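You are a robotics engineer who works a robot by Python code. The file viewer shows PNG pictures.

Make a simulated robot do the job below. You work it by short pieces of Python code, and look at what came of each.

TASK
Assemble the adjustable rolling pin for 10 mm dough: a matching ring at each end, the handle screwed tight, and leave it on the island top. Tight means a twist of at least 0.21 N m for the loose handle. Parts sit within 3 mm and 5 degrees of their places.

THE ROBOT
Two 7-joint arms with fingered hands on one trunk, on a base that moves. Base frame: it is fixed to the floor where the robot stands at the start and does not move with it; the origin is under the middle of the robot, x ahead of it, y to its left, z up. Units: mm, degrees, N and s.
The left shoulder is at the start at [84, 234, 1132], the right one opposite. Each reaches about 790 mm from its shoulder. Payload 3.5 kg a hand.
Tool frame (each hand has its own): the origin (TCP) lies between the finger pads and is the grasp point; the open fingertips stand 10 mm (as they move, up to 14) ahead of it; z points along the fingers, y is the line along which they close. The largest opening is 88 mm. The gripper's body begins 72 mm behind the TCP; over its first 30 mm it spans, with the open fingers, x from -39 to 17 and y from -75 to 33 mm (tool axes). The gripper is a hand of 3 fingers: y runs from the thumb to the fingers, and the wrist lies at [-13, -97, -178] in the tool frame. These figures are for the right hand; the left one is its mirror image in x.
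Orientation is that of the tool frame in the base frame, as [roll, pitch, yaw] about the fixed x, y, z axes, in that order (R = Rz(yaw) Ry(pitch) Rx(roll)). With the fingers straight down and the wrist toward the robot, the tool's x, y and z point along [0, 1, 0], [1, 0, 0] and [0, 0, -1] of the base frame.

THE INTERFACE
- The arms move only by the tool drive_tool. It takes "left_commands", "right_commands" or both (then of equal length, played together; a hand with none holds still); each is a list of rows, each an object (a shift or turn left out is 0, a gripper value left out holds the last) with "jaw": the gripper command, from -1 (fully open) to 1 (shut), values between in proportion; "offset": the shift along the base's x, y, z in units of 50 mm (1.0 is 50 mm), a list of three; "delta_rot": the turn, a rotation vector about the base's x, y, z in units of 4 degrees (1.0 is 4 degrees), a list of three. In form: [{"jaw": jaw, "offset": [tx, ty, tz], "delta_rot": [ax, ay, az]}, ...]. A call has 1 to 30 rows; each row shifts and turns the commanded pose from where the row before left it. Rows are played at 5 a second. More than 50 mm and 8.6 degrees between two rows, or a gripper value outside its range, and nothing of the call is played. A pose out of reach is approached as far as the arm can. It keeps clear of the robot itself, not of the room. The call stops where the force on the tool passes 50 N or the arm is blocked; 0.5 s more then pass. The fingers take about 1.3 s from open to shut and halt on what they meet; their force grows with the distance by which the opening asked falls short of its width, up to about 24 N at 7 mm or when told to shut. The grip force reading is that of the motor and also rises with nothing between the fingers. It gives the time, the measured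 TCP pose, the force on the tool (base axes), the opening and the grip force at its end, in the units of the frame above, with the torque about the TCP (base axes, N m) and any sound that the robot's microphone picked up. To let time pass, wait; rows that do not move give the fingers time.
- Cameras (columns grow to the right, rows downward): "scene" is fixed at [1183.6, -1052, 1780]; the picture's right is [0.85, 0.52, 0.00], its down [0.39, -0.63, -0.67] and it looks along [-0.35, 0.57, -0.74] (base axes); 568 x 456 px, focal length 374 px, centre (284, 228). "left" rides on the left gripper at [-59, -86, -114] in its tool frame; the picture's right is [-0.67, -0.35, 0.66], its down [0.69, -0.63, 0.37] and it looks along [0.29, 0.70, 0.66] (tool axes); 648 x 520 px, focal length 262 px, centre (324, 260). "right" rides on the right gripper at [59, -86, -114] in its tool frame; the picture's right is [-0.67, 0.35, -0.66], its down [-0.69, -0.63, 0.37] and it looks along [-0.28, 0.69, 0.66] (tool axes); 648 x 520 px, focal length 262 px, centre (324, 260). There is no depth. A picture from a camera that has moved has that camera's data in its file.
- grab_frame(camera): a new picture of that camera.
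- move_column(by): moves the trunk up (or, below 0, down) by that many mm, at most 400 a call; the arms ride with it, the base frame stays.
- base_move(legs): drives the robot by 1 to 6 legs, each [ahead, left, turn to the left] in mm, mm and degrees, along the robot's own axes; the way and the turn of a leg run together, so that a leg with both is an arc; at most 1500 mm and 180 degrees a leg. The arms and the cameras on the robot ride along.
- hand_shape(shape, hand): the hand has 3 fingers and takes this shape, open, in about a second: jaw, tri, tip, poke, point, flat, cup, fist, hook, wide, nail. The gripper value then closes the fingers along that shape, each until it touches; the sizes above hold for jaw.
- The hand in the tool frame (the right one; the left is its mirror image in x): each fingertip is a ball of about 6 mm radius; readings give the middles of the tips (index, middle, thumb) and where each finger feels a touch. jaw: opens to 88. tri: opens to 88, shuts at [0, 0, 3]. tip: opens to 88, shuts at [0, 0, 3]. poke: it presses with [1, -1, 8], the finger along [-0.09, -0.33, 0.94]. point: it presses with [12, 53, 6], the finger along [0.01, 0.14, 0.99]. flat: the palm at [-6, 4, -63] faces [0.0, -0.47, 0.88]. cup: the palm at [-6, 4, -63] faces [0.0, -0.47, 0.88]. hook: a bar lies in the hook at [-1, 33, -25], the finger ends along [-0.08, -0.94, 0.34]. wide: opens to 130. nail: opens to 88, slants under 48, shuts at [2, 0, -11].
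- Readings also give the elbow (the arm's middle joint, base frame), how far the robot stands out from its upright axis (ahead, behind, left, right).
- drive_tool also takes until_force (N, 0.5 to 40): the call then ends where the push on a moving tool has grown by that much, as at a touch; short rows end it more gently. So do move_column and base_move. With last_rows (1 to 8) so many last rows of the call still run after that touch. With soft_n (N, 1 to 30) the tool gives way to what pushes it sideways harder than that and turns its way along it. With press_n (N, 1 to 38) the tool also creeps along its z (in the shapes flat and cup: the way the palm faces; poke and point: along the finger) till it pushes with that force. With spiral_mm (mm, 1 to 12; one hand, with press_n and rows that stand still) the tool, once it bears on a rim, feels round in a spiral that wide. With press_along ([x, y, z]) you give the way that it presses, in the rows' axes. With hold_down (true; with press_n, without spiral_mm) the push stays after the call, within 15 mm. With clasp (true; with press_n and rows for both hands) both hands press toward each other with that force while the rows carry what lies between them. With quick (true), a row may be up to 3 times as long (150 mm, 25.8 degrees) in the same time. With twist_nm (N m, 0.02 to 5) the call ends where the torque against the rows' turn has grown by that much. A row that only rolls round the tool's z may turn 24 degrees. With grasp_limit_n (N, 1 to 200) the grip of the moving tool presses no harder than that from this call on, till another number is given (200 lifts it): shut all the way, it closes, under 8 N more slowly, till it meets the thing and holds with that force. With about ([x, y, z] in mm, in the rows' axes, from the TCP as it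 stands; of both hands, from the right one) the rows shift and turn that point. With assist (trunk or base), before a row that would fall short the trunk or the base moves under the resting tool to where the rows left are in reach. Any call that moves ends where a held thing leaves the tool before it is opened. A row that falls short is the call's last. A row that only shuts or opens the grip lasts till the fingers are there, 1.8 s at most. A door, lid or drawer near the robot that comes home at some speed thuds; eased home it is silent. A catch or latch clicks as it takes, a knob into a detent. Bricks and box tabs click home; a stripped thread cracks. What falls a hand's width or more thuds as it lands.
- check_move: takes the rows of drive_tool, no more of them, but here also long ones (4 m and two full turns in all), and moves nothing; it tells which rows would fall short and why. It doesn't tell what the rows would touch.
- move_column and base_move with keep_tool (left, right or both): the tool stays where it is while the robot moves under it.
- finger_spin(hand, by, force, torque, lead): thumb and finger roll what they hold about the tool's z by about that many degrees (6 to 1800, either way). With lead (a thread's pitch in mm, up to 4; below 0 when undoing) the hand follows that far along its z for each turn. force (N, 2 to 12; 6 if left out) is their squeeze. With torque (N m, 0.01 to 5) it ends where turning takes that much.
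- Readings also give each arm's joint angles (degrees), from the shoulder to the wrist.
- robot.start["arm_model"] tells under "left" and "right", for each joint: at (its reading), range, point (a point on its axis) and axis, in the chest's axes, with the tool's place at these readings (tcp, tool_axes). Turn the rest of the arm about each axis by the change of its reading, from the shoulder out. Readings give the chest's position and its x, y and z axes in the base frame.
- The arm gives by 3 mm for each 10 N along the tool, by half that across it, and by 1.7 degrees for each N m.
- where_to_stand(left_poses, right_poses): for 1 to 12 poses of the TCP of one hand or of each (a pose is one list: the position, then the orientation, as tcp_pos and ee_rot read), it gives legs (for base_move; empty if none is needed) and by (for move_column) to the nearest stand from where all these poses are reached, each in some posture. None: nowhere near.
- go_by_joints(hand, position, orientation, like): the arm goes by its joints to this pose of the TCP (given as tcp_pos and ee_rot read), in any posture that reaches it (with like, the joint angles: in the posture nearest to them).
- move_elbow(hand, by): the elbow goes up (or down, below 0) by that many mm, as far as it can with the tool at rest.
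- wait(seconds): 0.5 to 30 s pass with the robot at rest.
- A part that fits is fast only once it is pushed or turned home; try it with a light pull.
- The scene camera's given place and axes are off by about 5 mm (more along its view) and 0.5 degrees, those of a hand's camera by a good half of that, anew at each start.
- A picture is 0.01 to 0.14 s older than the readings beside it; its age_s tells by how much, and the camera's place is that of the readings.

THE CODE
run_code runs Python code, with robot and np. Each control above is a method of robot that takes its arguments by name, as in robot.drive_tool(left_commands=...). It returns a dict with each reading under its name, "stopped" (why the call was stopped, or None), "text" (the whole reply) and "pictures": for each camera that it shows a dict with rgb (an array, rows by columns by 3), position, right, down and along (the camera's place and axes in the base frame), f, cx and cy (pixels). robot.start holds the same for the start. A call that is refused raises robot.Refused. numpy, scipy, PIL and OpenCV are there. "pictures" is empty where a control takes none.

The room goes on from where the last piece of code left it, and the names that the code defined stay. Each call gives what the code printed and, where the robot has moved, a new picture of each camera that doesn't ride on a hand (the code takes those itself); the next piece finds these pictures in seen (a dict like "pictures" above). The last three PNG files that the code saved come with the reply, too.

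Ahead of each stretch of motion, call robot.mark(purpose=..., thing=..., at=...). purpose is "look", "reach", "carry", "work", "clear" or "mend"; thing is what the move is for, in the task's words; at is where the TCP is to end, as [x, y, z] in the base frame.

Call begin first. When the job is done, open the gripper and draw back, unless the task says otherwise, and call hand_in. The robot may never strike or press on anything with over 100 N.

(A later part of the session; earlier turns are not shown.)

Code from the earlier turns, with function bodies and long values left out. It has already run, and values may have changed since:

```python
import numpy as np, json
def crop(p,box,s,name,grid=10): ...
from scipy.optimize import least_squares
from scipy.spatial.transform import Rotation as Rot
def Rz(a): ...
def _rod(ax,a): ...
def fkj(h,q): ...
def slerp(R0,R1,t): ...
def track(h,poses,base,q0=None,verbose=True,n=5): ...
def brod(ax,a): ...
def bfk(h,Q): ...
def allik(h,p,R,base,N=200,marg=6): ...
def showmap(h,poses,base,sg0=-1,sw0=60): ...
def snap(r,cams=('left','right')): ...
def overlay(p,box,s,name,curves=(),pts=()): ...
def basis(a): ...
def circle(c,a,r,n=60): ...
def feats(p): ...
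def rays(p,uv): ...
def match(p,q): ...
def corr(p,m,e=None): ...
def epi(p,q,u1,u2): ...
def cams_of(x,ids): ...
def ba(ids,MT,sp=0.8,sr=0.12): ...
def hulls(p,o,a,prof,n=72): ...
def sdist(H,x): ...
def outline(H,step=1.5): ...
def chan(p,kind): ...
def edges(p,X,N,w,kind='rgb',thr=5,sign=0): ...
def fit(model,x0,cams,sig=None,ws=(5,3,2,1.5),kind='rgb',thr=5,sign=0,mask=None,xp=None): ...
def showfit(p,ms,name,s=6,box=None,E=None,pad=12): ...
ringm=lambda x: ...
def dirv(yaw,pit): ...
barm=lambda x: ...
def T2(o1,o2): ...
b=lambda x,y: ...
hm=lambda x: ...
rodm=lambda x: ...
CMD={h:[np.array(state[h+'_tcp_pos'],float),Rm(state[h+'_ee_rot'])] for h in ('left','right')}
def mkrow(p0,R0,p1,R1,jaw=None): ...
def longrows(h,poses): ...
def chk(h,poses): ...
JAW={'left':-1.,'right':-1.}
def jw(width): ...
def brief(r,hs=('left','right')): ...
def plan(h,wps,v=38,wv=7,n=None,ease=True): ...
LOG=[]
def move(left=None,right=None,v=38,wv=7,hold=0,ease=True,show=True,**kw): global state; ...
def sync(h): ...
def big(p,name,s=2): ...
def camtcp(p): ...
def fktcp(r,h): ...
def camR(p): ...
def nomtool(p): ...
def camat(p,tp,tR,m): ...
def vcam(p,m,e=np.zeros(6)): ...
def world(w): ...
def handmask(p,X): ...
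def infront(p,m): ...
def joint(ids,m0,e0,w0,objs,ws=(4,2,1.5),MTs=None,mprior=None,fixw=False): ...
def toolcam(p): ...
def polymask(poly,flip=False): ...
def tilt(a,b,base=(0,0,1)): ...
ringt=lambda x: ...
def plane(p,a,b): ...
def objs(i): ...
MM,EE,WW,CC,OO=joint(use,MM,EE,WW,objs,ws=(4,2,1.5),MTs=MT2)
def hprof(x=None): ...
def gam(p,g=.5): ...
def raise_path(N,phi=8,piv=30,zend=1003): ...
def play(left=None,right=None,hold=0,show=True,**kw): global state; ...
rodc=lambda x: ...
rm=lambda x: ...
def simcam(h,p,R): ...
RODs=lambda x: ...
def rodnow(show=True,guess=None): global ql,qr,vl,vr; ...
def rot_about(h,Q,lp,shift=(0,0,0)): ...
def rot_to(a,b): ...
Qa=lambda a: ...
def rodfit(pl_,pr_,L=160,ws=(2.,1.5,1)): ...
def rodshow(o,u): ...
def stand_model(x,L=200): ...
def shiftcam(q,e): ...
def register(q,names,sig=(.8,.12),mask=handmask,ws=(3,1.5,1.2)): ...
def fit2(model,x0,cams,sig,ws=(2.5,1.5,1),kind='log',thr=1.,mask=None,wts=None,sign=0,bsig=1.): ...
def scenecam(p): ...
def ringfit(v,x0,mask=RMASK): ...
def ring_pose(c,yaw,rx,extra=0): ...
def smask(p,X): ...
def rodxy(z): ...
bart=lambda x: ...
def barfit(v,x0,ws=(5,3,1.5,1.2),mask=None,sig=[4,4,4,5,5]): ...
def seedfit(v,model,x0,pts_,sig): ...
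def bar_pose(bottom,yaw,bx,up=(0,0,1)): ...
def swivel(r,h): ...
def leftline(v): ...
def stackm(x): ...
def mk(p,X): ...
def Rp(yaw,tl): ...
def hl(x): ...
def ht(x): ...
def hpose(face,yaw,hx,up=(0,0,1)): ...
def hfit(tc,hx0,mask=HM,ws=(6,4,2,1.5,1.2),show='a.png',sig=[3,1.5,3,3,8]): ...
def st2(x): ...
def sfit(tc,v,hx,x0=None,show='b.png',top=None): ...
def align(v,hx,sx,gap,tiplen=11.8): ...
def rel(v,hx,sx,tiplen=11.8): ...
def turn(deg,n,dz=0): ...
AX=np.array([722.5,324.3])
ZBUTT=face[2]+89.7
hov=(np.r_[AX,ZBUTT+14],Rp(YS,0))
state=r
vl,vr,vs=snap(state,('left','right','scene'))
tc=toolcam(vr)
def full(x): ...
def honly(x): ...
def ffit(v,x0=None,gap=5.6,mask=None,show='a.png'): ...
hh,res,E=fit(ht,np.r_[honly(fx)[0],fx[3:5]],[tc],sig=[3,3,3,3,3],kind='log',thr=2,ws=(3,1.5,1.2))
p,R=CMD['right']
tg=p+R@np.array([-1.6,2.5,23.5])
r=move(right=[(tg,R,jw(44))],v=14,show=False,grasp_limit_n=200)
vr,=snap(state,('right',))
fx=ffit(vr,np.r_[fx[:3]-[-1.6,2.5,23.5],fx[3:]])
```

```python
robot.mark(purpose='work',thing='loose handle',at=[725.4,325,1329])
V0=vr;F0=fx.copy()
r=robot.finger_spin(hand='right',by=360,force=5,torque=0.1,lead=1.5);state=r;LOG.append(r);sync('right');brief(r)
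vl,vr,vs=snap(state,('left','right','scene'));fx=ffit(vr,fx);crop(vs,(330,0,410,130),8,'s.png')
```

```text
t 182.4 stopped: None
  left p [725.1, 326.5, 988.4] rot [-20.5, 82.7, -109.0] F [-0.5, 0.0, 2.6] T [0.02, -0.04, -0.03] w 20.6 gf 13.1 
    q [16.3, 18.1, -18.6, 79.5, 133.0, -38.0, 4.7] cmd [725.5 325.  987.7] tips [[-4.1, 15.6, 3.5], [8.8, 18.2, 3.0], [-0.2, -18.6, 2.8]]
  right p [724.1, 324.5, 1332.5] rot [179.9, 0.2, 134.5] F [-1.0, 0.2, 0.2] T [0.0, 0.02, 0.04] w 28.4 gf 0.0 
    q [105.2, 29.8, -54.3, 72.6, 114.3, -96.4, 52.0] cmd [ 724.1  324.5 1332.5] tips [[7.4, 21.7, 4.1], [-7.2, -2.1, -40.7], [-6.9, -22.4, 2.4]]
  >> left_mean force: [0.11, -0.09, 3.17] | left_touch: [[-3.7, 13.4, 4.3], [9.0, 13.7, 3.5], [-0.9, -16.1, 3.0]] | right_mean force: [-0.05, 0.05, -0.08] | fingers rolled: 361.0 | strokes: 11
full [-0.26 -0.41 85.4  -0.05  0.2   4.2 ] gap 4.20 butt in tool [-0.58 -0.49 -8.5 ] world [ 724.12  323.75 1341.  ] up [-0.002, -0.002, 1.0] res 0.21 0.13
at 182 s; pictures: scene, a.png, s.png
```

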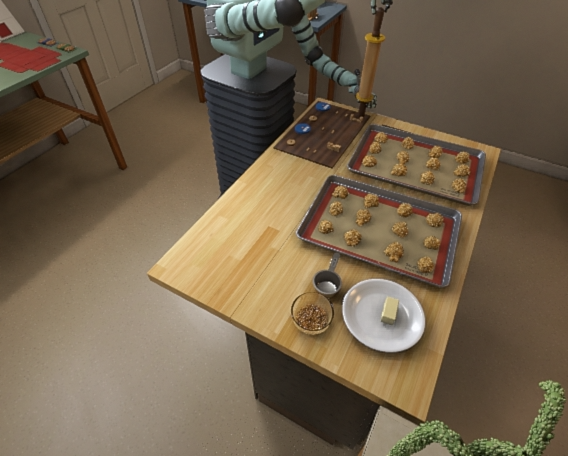

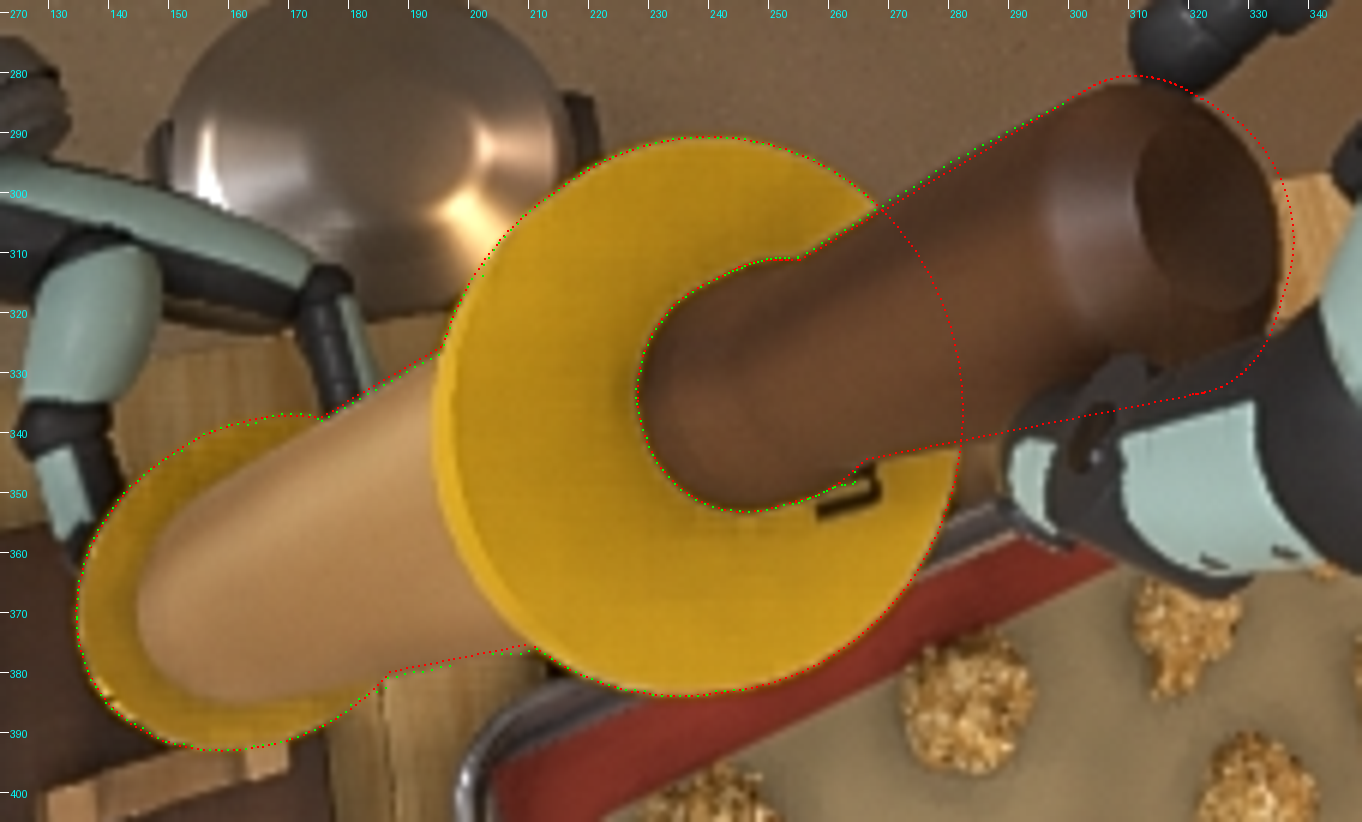

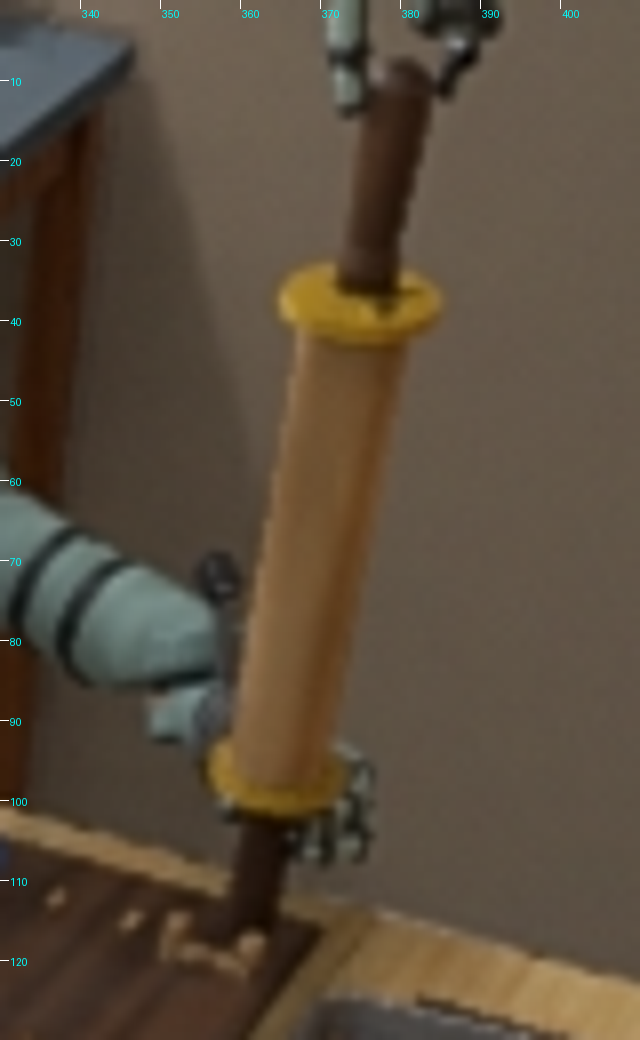

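```python
r=robot.finger_spin(hand='right',by=900,force=6,torque=0.1,lead=2.1);state=r;LOG.append(r);sync('right');brief(r)
vl,vr,vs=snap(state,('left','right','scene'));fx=ffit(vr,np.r_[fx[:2],fx[2]-(1332.5-r['right_tcp_pos'][2]),fx[3:5],1]);crop(vs,(330,0,410,130),8,'s.png');big(vl,'l.png')
```

```text
t 230.2 stopped: None
  left p [725.6, 327.0, 988.4] rot [-20.5, 82.7, -109.0] F [0.0, -0.1, 1.1] T [0.01, 0.01, 0.0] w 22.6 gf 13.0 
    q [16.3, 18.1, -18.6, 79.5, 132.9, -37.9, 4.7] cmd [725.5 325.  987.7] tips [[-4.9, 16.5, 4.4], [9.0, 17.1, 2.4], [-0.6, -19.3, 2.4]]
  right p [726.2, 323.6, 1327.9] rot [179.9, 0.2, 134.5] F [-0.5, 0.4, -0.9] T [0.02, -0.01, 0.03] w 28.9 gf 0.1 
    q [104.5, 30.0, -54.4, 73.6, 113.7, -95.9, 52.2] cmd [ 726.2  323.6 1327.9] tips [[5.2, 21.4, 4.0], [-7.8, -3.3, -41.3], [-6.0, -22.2, 3.2]]
  >> left_mean force: [0.34, 0.14, 2.61] | left_touch: [[-4.7, 11.9, 3.6], [9.0, 12.7, 3.3], [0.2, -16.5, 1.0]] | right_mean force: [0.08, -0.08, 0.09] | fingers rolled: 897.0 | strokes: 23
full [ 2.39 -0.86 80.11 -0.18 -0.12  0.38] gap 0.38 butt in tool [ 2.58 -1.14 -9.97] world [ 723.55  324.65 1337.85] up [-0.007, 0.001, 1.0] res 0.23 0.16
at 230 s; pictures: scene, a.png, s.png, l.png
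```

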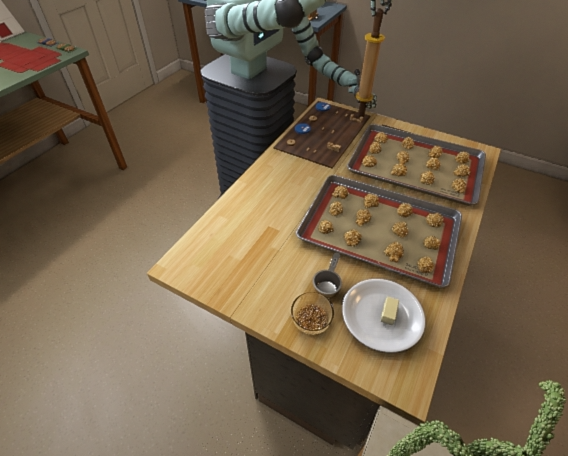

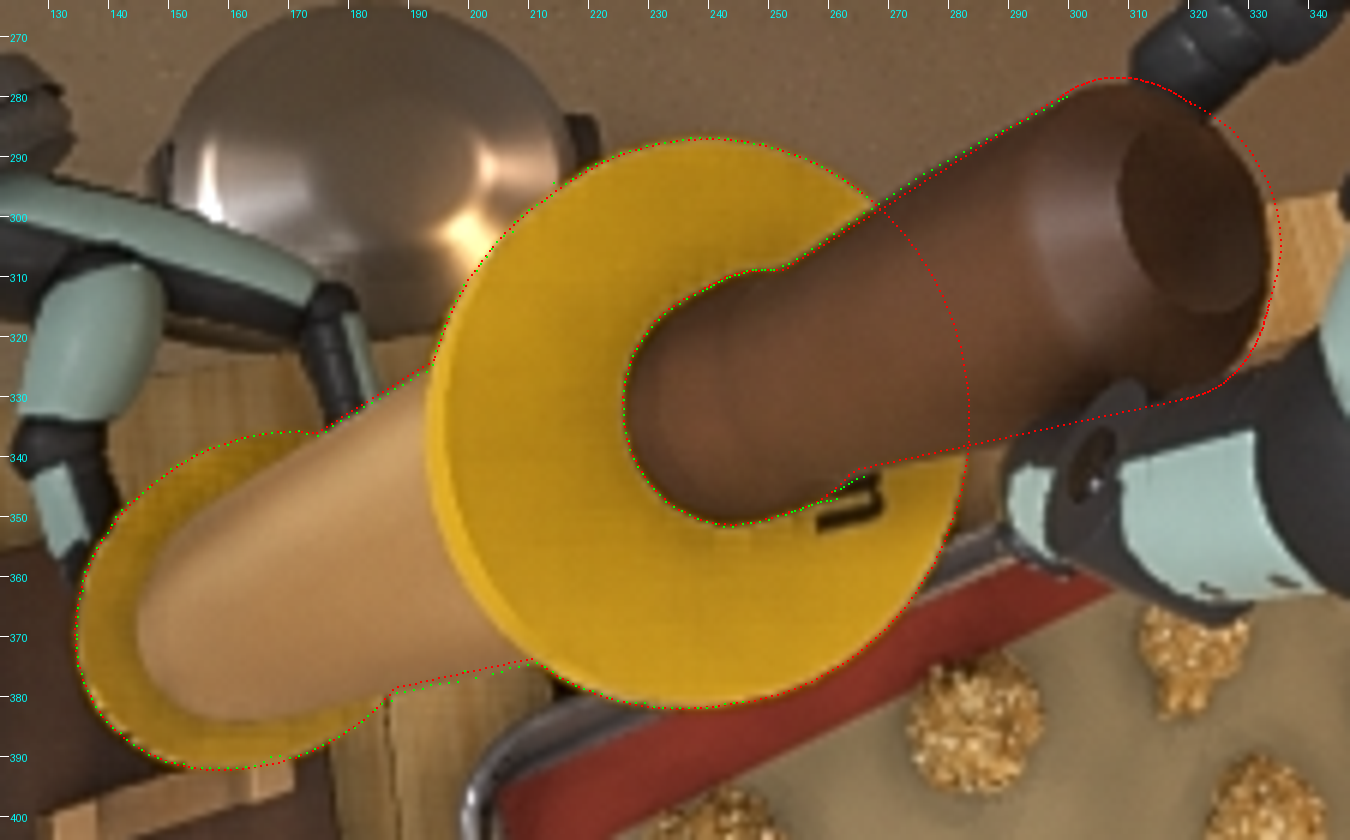

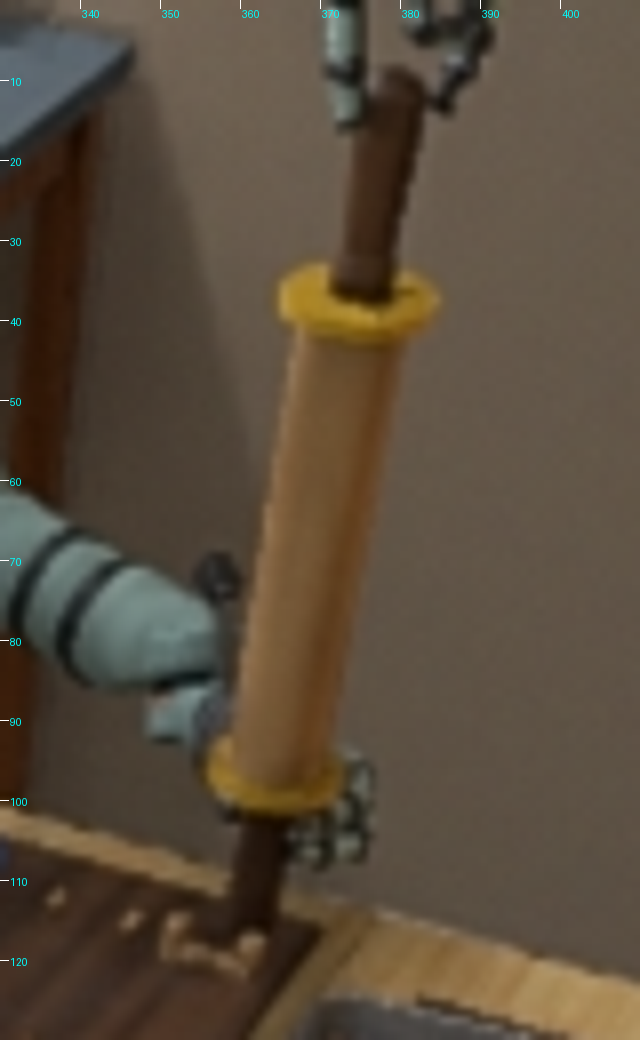

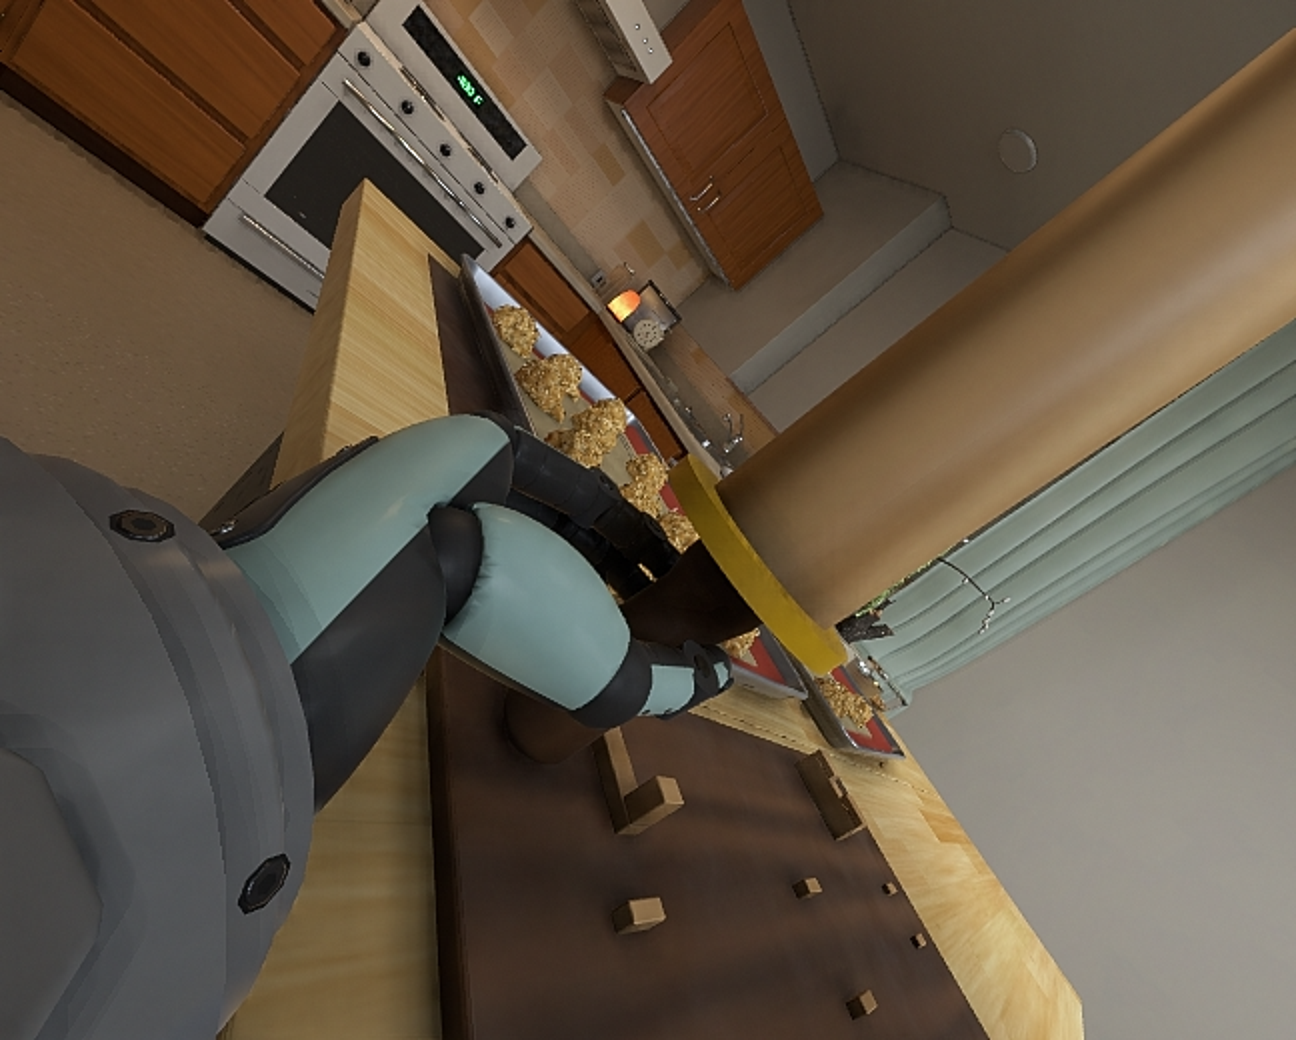

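```python
robot.mark(purpose='work',thing='loose handle',at=[724,324.6,1328])
r=robot.drive_tool(left_commands=[{'jaw':1}]*2,grasp_limit_n=20);state=r;LOG.append(r);brief(r,('left',))
p,R=CMD['right'];tg=p+R@np.array([2.2,-.8,0])
r=robot.drive_tool(right_commands=[mkrow(p,R,tg,R)]);state=r;LOG.append(r);CMD['right']=[tg,R];brief(r,('right',))
vr,=snap(state,('right',));fx=ffit(vr,np.r_[fx[:3]-[2.2,-.8,0],fx[3:]])
```

```text
t 230.8 stopped: None
  left p [725.6, 327.1, 988.5] rot [-19.3, 82.7, -107.7] F [-0.2, 0.7, 1.9] T [0.03, -0.05, -0.03] w 20.7 gf 20.6 
    q [16.3, 18.0, -18.5, 79.4, 133.0, -38.0, 4.6] cmd [725.5 325.  987.7] tips [[-4.3, 16.1, 3.9], [8.1, 17.9, 2.5], [-0.6, -19.3, 2.4]]
  >> left_mean force: [0.46, -0.55, 1.56] | left_touch: [[-2.7, 12.6, 3.9], [7.9, 13.1, 2.7], [0.5, -16.1, 2.8]] | right_mean force: [-0.25, -0.25, -0.35] | left joints allow a turn about the tool's z of: [60.0, -140.0]
t 231.5 stopped: None
  right p [721.7, 325.1, 1327.9] rot [179.9, 0.2, 134.7] F [-0.1, 0.1, 0.3] T [0.02, 0.0, -0.01] w 35.4 gf 0.1 
    q [104.6, 29.9, -54.5, 73.7, 113.7, -95.9, 52.5] cmd [ 724.09  324.61 1327.89] tips [[-0.1, 22.9, 2.5], [-7.4, -3.6, -39.7], [-0.5, -24.3, 1.8]]
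  >> left_touch: [[-2.7, 13.8, 3.7], [7.8, 13.0, 3.1], [-0.2, -16.2, 2.5]] | right joints allow a turn about the tool's z of: [90.0, -60.0]
full [-1.11 -0.14 80.72 -0.03  0.18  0.44] gap 0.44 butt in tool [-1.39 -0.18 -9.42] world [ 722.51  323.99 1337.33] up [-0.002, -0.001, 1.0] res 0.26 0.14
at 231 s; pictures: scene, a.png
```

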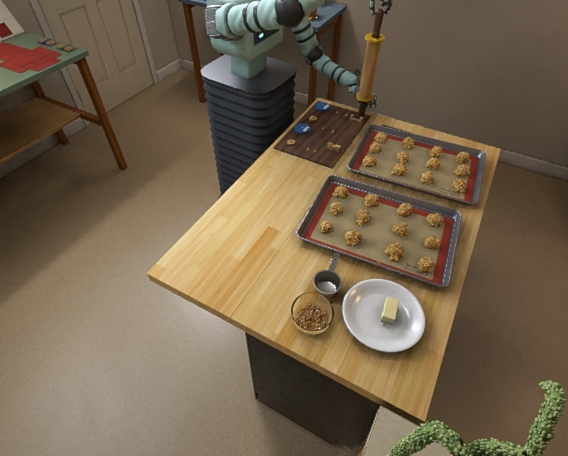

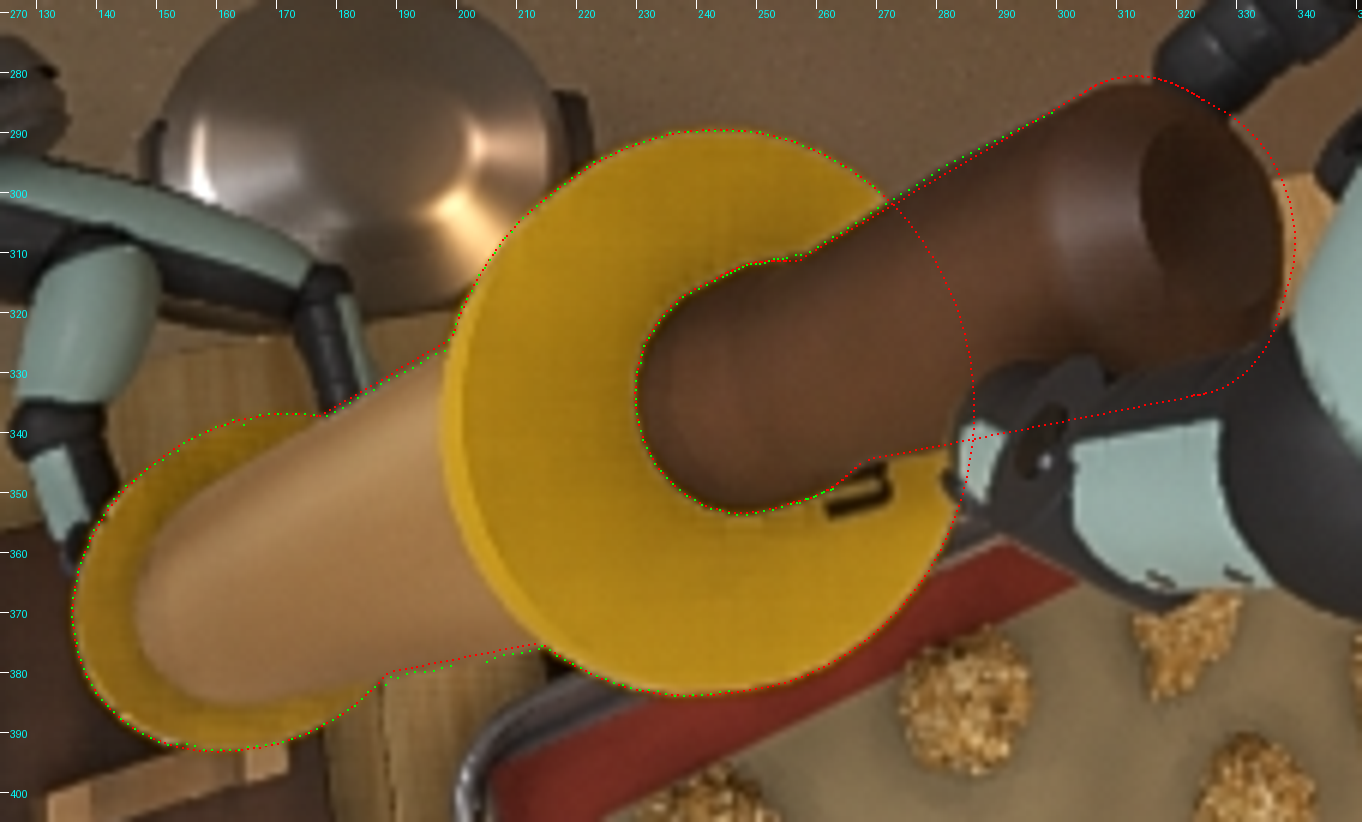

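```python
V1=vr
r=robot.finger_spin(hand='right',by=400,force=10,torque=0.32,lead=1.5);state=r;LOG.append(r);sync('right');brief(r);print(r['text'])
vl,vr,vs=snap(state,('left','right','scene'));fx=ffit(vr,fx);crop(vs,(330,0,410,130),8,'s.png');big(vl,'l.png')
```

```text
t 260.0 stopped: None
  left p [725.5, 326.0, 986.1] rot [-20.7, 82.7, -109.1] F [0.2, 0.6, -1.5] T [0.02, 0.04, -0.01] w 20.6 gf 19.8 
    q [16.2, 18.1, -18.6, 79.4, 132.9, -38.0, 4.7] cmd [725.5 325.  987.7] tips [[-6.2, 15.2, 2.9], [8.1, 17.9, 2.5], [-0.7, -20.9, 2.0]]
  right p [722.9, 326.3, 1325.5] rot [179.9, -0.1, 134.8] F [0.1, 0.6, -0.5] T [-0.01, -0.02, 0.01] w 30.5 gf 0.0 
    q [104.4, 30.0, -54.5, 74.1, 113.7, -95.8, 52.6] cmd [ 722.9  326.3 1325.5] tips [[7.3, 21.5, 2.9], [-7.2, -3.3, -42.9], [-7.3, -21.8, 3.2]]
  >> left_mean force: [0.12, 0.01, 1.76] | left_touch: [[-6.6, 13.5, 2.7], [7.5, 12.9, 2.2], [-1.4, -16.5, 1.5]] | right_mean force: [0.09, -0.28, 0.16] | fingers rolled: 399.0 | strokes: 13
t: 260.0
left_tcp_pos: [725.5, 326.0, 986.1]
left_ee_rot: [-20.7, 82.7, -109.1]
left_wrist_force: [0.2, 0.6, -1.5]
left_mean force: [0.12, 0.01, 1.76]
left_wrist_torque: [0.02, 0.04, -0.01]
left_gripper_width: 20.6
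left_gripper_force: 19.8
left_shape: jaw
left_fingertips: [[-6.2, 15.2, 2.9], [8.1, 17.9, 2.5], [-0.7, -20.9, 2.0]]
left_touch: [[-6.6, 13.5, 2.7], [7.5, 12.9, 2.2], [-1.4, -16.5, 1.5]]
left_joint angles: [16.2, 18.1, -18.6, 79.4, 132.9, -38.0, 4.7]
left_elbow: [350.3, 581.2, 997.6]
right_tcp_pos: [722.9, 326.3, 1325.5]
right_ee_rot: [179.9, -0.1, 134.8]
right_wrist_force: [0.1, 0.6, -0.5]
right_mean force: [0.09, -0.28, 0.16]
right_wrist_torque: [-0.01, -0.02, 0.01]
right_gripper_width: 30.5
right_gripper_force: 0.0
right_shape: tip
right_fingertips: [[7.3, 21.5, 2.9], [-7.2, -3.3, -42.9], [-7.3, -21.8, 3.2]]
right_joint angles: [104.4, 30.0, -54.5, 74.1, 113.7, -95.8, 52.6]
right_elbow: [544.2, 15.4, 1387.8]
trunk travel left (down, up): [-348.0, 107.0]
robot x, y, heading: [216.3, 259.4, -0.3]
stands out: [554.0, 258.0, 389.0, 319.0]
chest position: [201.5, 263.7, 1271.9]
chest axes: [[0.9994, -0.0063, -0.0346], [0.0063, 1.0, -0.0006], [0.0346, 0.0004, 0.9994]]
fingers rolled: 399.0
strokes: 13
full [-0.8   0.07 78.73 -0.12  0.01  0.39] gap 0.39 butt in tool [ -0.81  -0.13 -11.37] world [ 723.38  325.6  1336.87] up [-0.001, -0.004, 1.0] res 0.22 0.13
at 260 s; pictures: scene, a.png, s.png, l.png
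```

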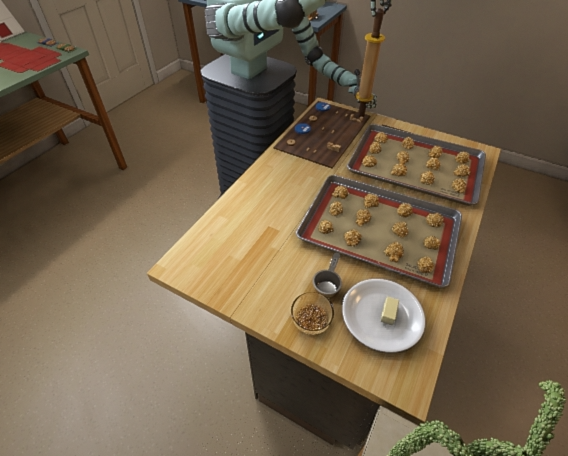

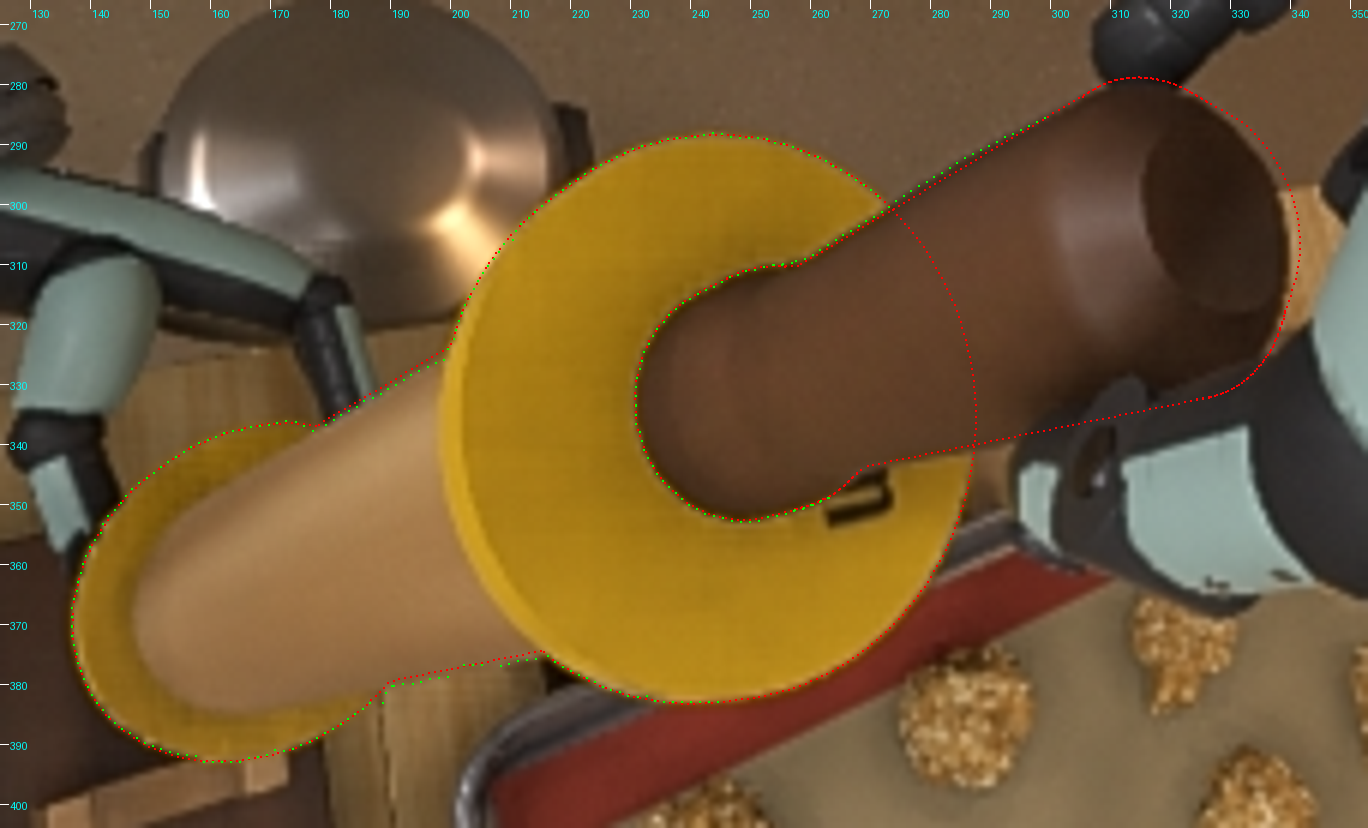

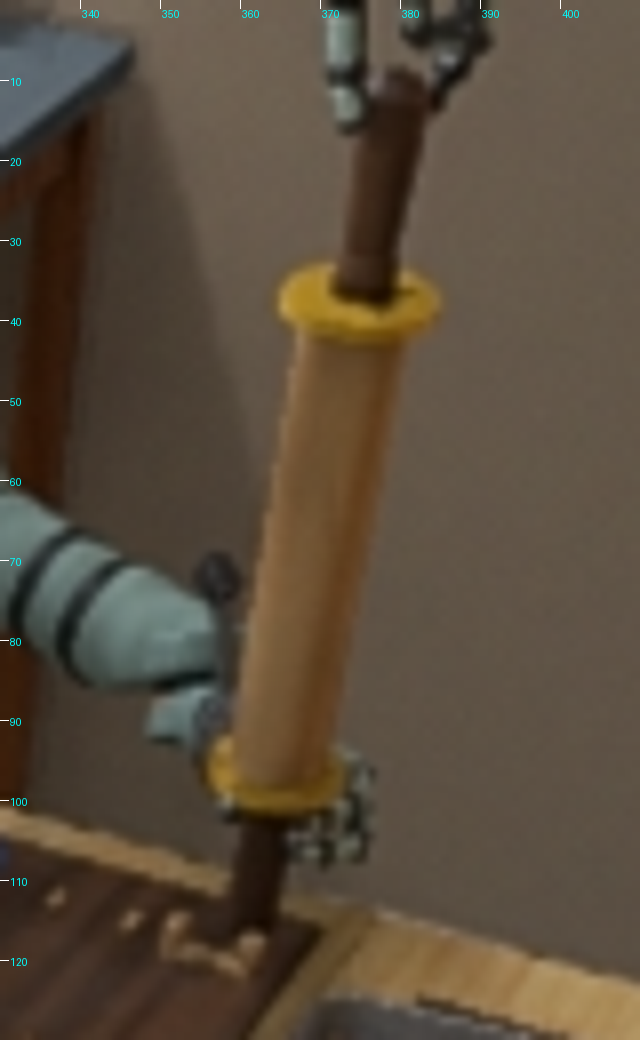

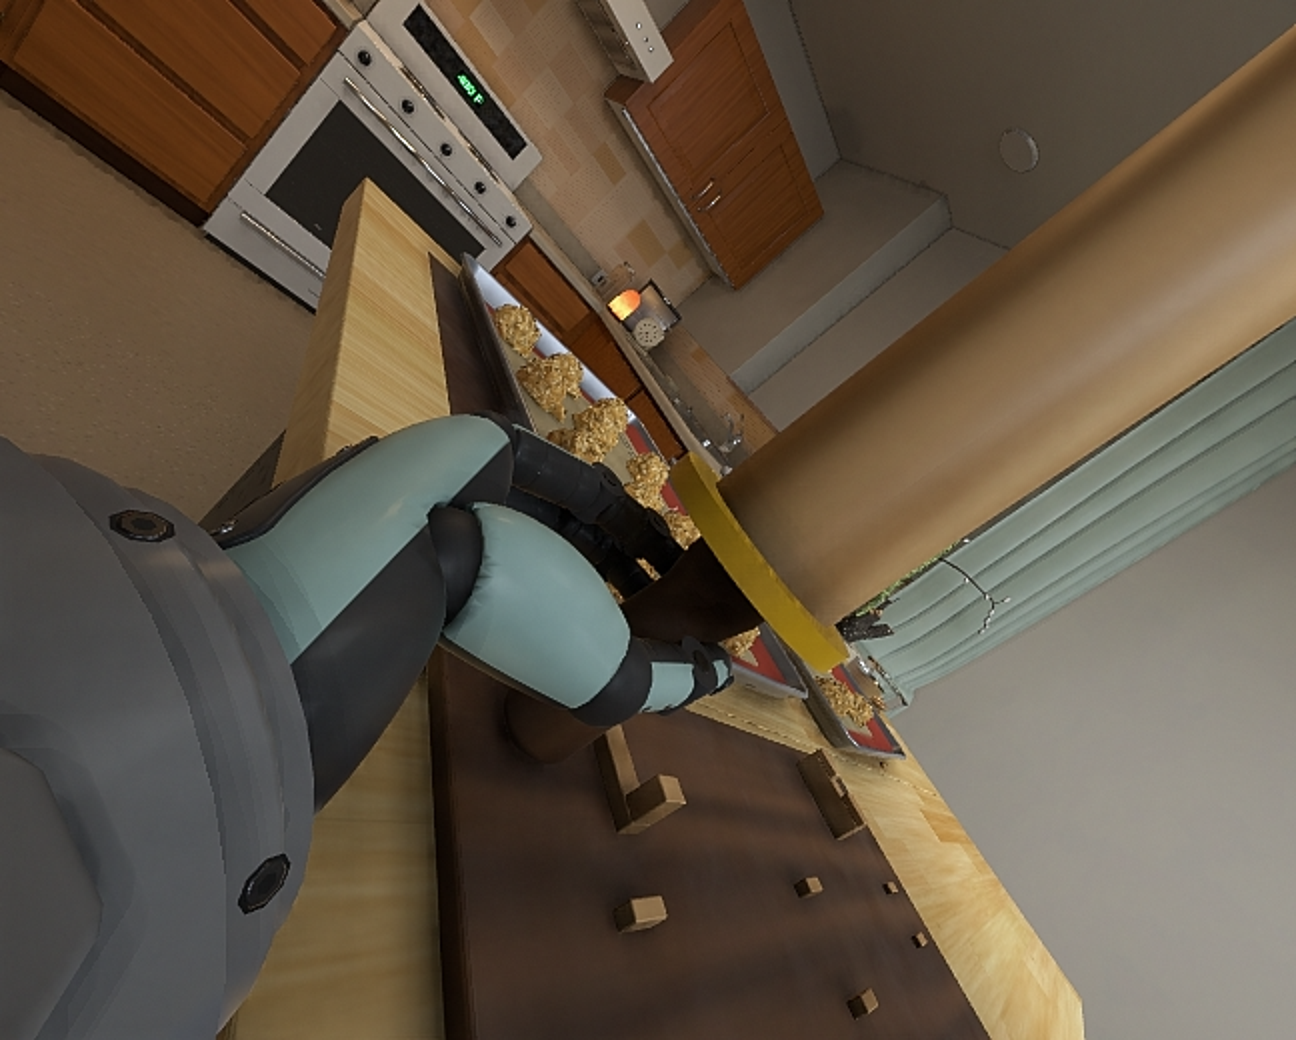

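```python
r=robot.drive_tool(right_commands=[{'jaw':1},{'jaw':1}]);state=r;LOG.append(r);JAW['right']=1;brief(r)
sync('right');lp=np.array([-.6,0,0.])
ps=[rot_about('right',Rz(-3*k),lp) for k in range(1,17)]
robot.mark(purpose='work',thing='loose handle',at=[float(v) for v in ps[-1][0]])
r=play(right=ps,twist_nm=0.3,show=False);brief(r)
vl,vr,vs=snap(state,('left','right','scene'));crop(vr,(130,260,370,410),6,'r.png');big(vl,'l.png')
```

```text
t 261.3 stopped: None
  left p [725.9, 325.7, 985.8] rot [-20.7, 82.7, -109.1] F [0.8, -1.2, -3.1] T [0.04, 0.06, 0.02] w 19.4 gf 20.0 
    q [16.3, 18.1, -18.7, 79.5, 132.9, -37.9, 4.7] cmd [725.5 325.  987.7] tips [[-5.8, 16.1, 3.2], [8.1, 17.9, 2.5], [-1.7, -18.5, 2.7]]
  right p [722.9, 326.4, 1325.5] rot [179.9, -0.1, 134.8] F [-0.6, 0.4, 0.3] T [0.0, 0.0, -0.02] w 15.8 gf 0.0 
    q [104.4, 30.0, -54.5, 74.2, 113.7, -95.8, 52.7] cmd [ 722.9  326.3 1325.5] tips [[2.1, 6.8, 0.3], [-7.0, -3.1, -45.3], [1.5, -3.0, -1.3]]
  >> left_mean force: [1.36, -0.48, -0.62] | left_touch: [[-5.5, 12.4, 4.0], [8.2, 13.4, 3.7], [-2.0, -15.8, 2.7]] | right_mean force: [-0.21, 0.14, -0.21] | right joints allow a turn about the tool's z of: [90.0, -60.0]
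t 264.3 stopped: stopped in row 13 (right hand): the held thing left the tool; the commanded pose is now the measured one
  left p [726.9, 324.0, 988.3] rot [-20.9, 82.8, -109.3] F [2.2, 0.0, 0.8] T [0.02, 0.03, 0.01] w 20.2 gf 20.1 
    q [16.4, 18.1, -18.7, 79.5, 132.8, -37.7, 4.8] cmd [725.5 325.  987.7] tips [[-2.6, 15.5, 3.6], [9.6, 17.4, 3.3], [-1.1, -18.8, 2.0]]
  right p [723.5, 324.8, 1325.5] rot [-179.9, -0.1, 102.4] F [-0.1, 0.3, 0.3] T [-0.01, 0.01, 0.0] w 0.0 gf 15.7 
    q [114.2, 29.4, -68.0, 75.9, 111.9, -102.5, 91.9] cmd [ 723.5  324.8 1325.5] tips [[1.7, -0.1, 1.9], [-6.9, -1.4, -49.7], [-5.8, 2.4, 0.6]]
  >> left_touch: [[-3.3, 13.4, 3.7], [8.4, 13.0, 2.9], [-1.1, -16.4, 2.3]] | right joints allow a turn about the tool's z of: [50.0, -90.0] | stopped in row 13 (right hand): the held thing left the tool; the commanded pose is now the measured one
at 264 s; pictures: scene, r.png, l.png
```

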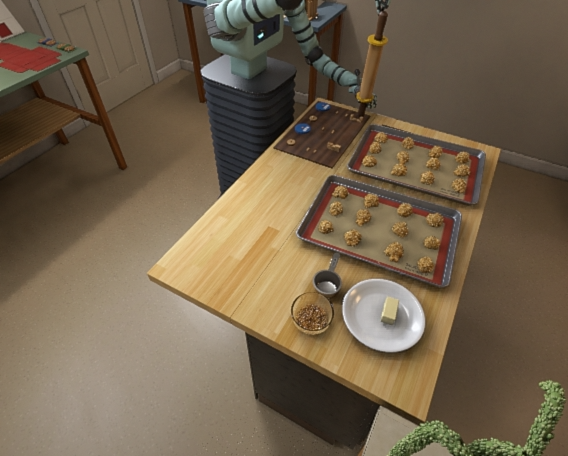

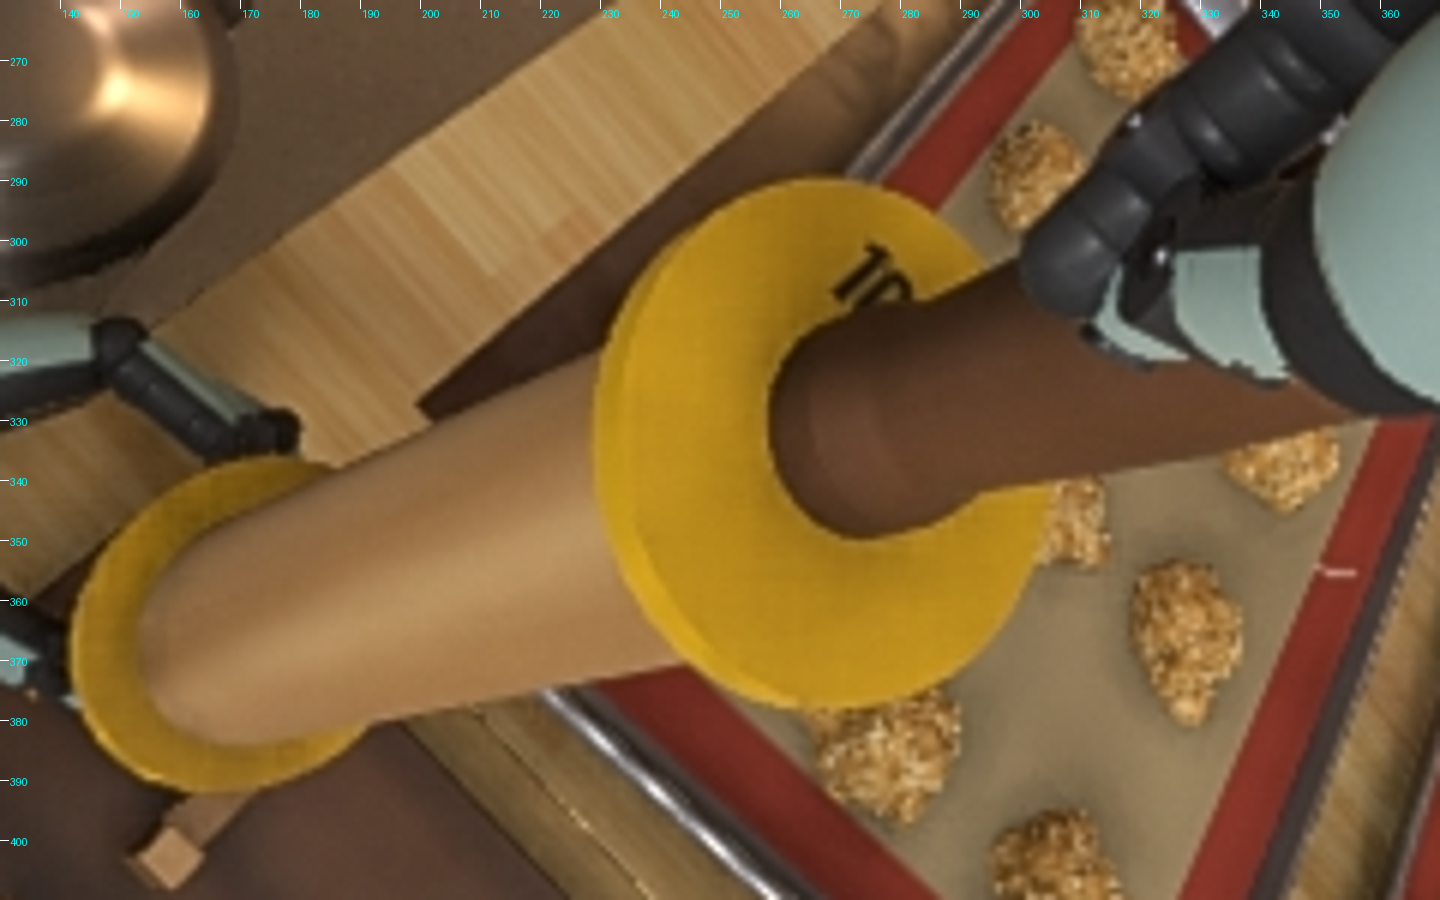

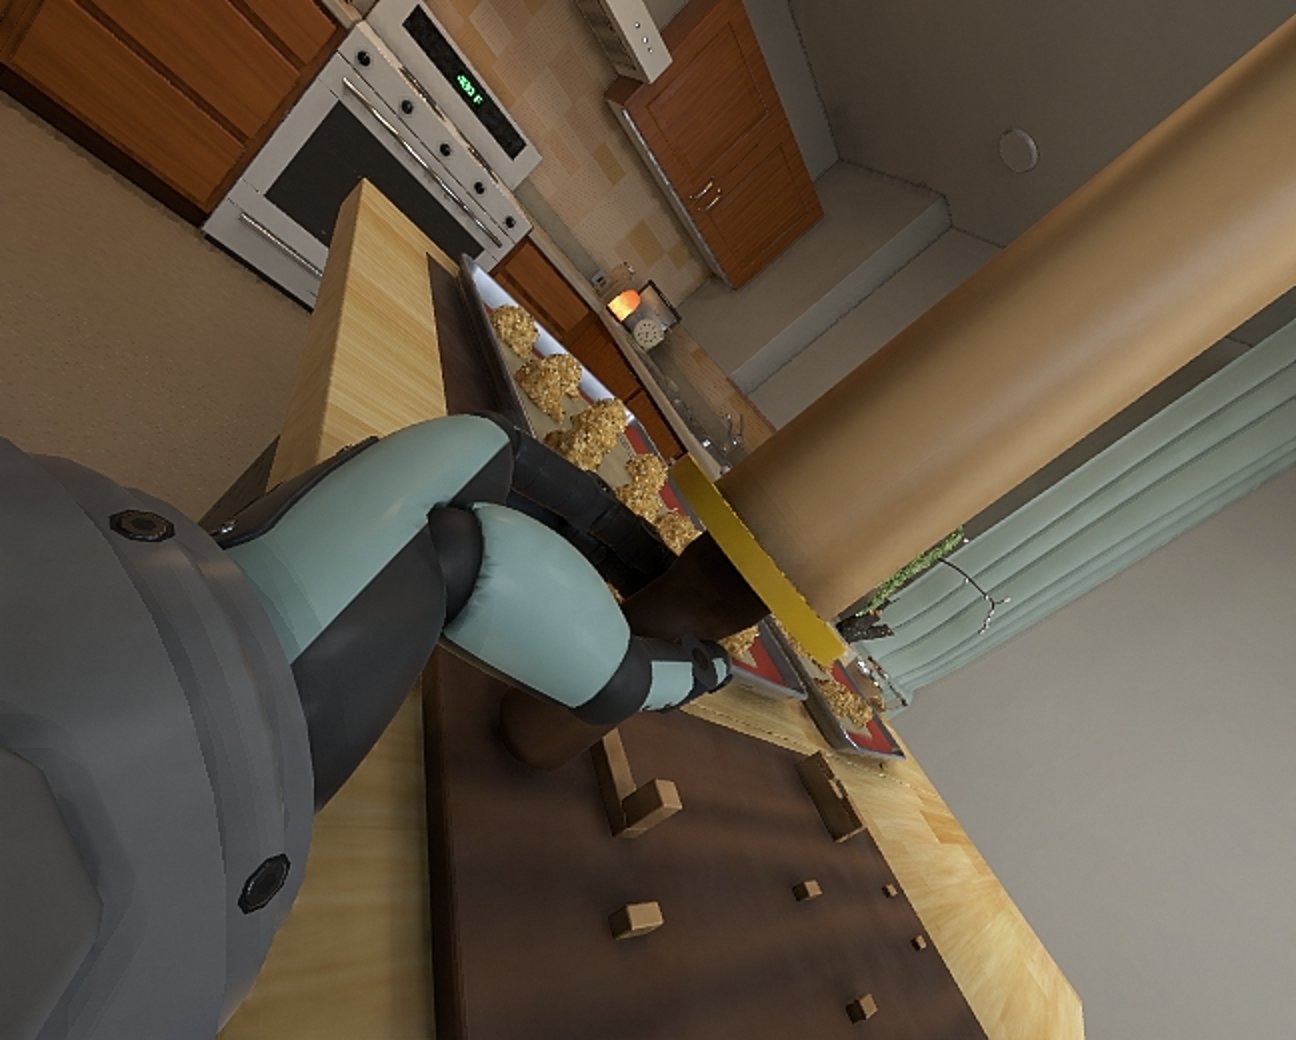

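```python
mk2=polymask([(297,300),(300,285),(330,255),(420,230),(440,380),(350,335),(305,322)])
x0=np.array([-16,6,79,0,4,.4])
fx=ffit(vr,x0,mask=mk2)
cl=camat(vl,vl['tcp'],vl['R'],MM[:6])
o,a,_=st2(fx);ow=vr['tcp']+vr['R']@o;aw=vr['R']@a
print('top',ow,'butt of fixed handle',ow+aw*(234+89))
sc=scenecam(vs);showfit(sc,[(ow,aw,full(fx)[2])],'s.png',s=8)
showfit(cl,[(ow,aw,full(fx)[2][-5:]+[(234+s,r) for s,r in hprof()])],'l.png',box=(200,0,648,420),s=3)
```

```text
full [-16.72  12.99  77.78   2.4    3.15   0.67] gap 0.67 butt in tool [-21.69  16.78 -12.38] world [ 744.57  307.21 1337.81] up [0.055, -0.046, 0.997] res 0.2 0.16
top [ 739.62  311.36 1247.67] butt of fixed handle [721.92 326.21 925.5 ]
at 264 s; pictures: a.png, s.png, l.png
```

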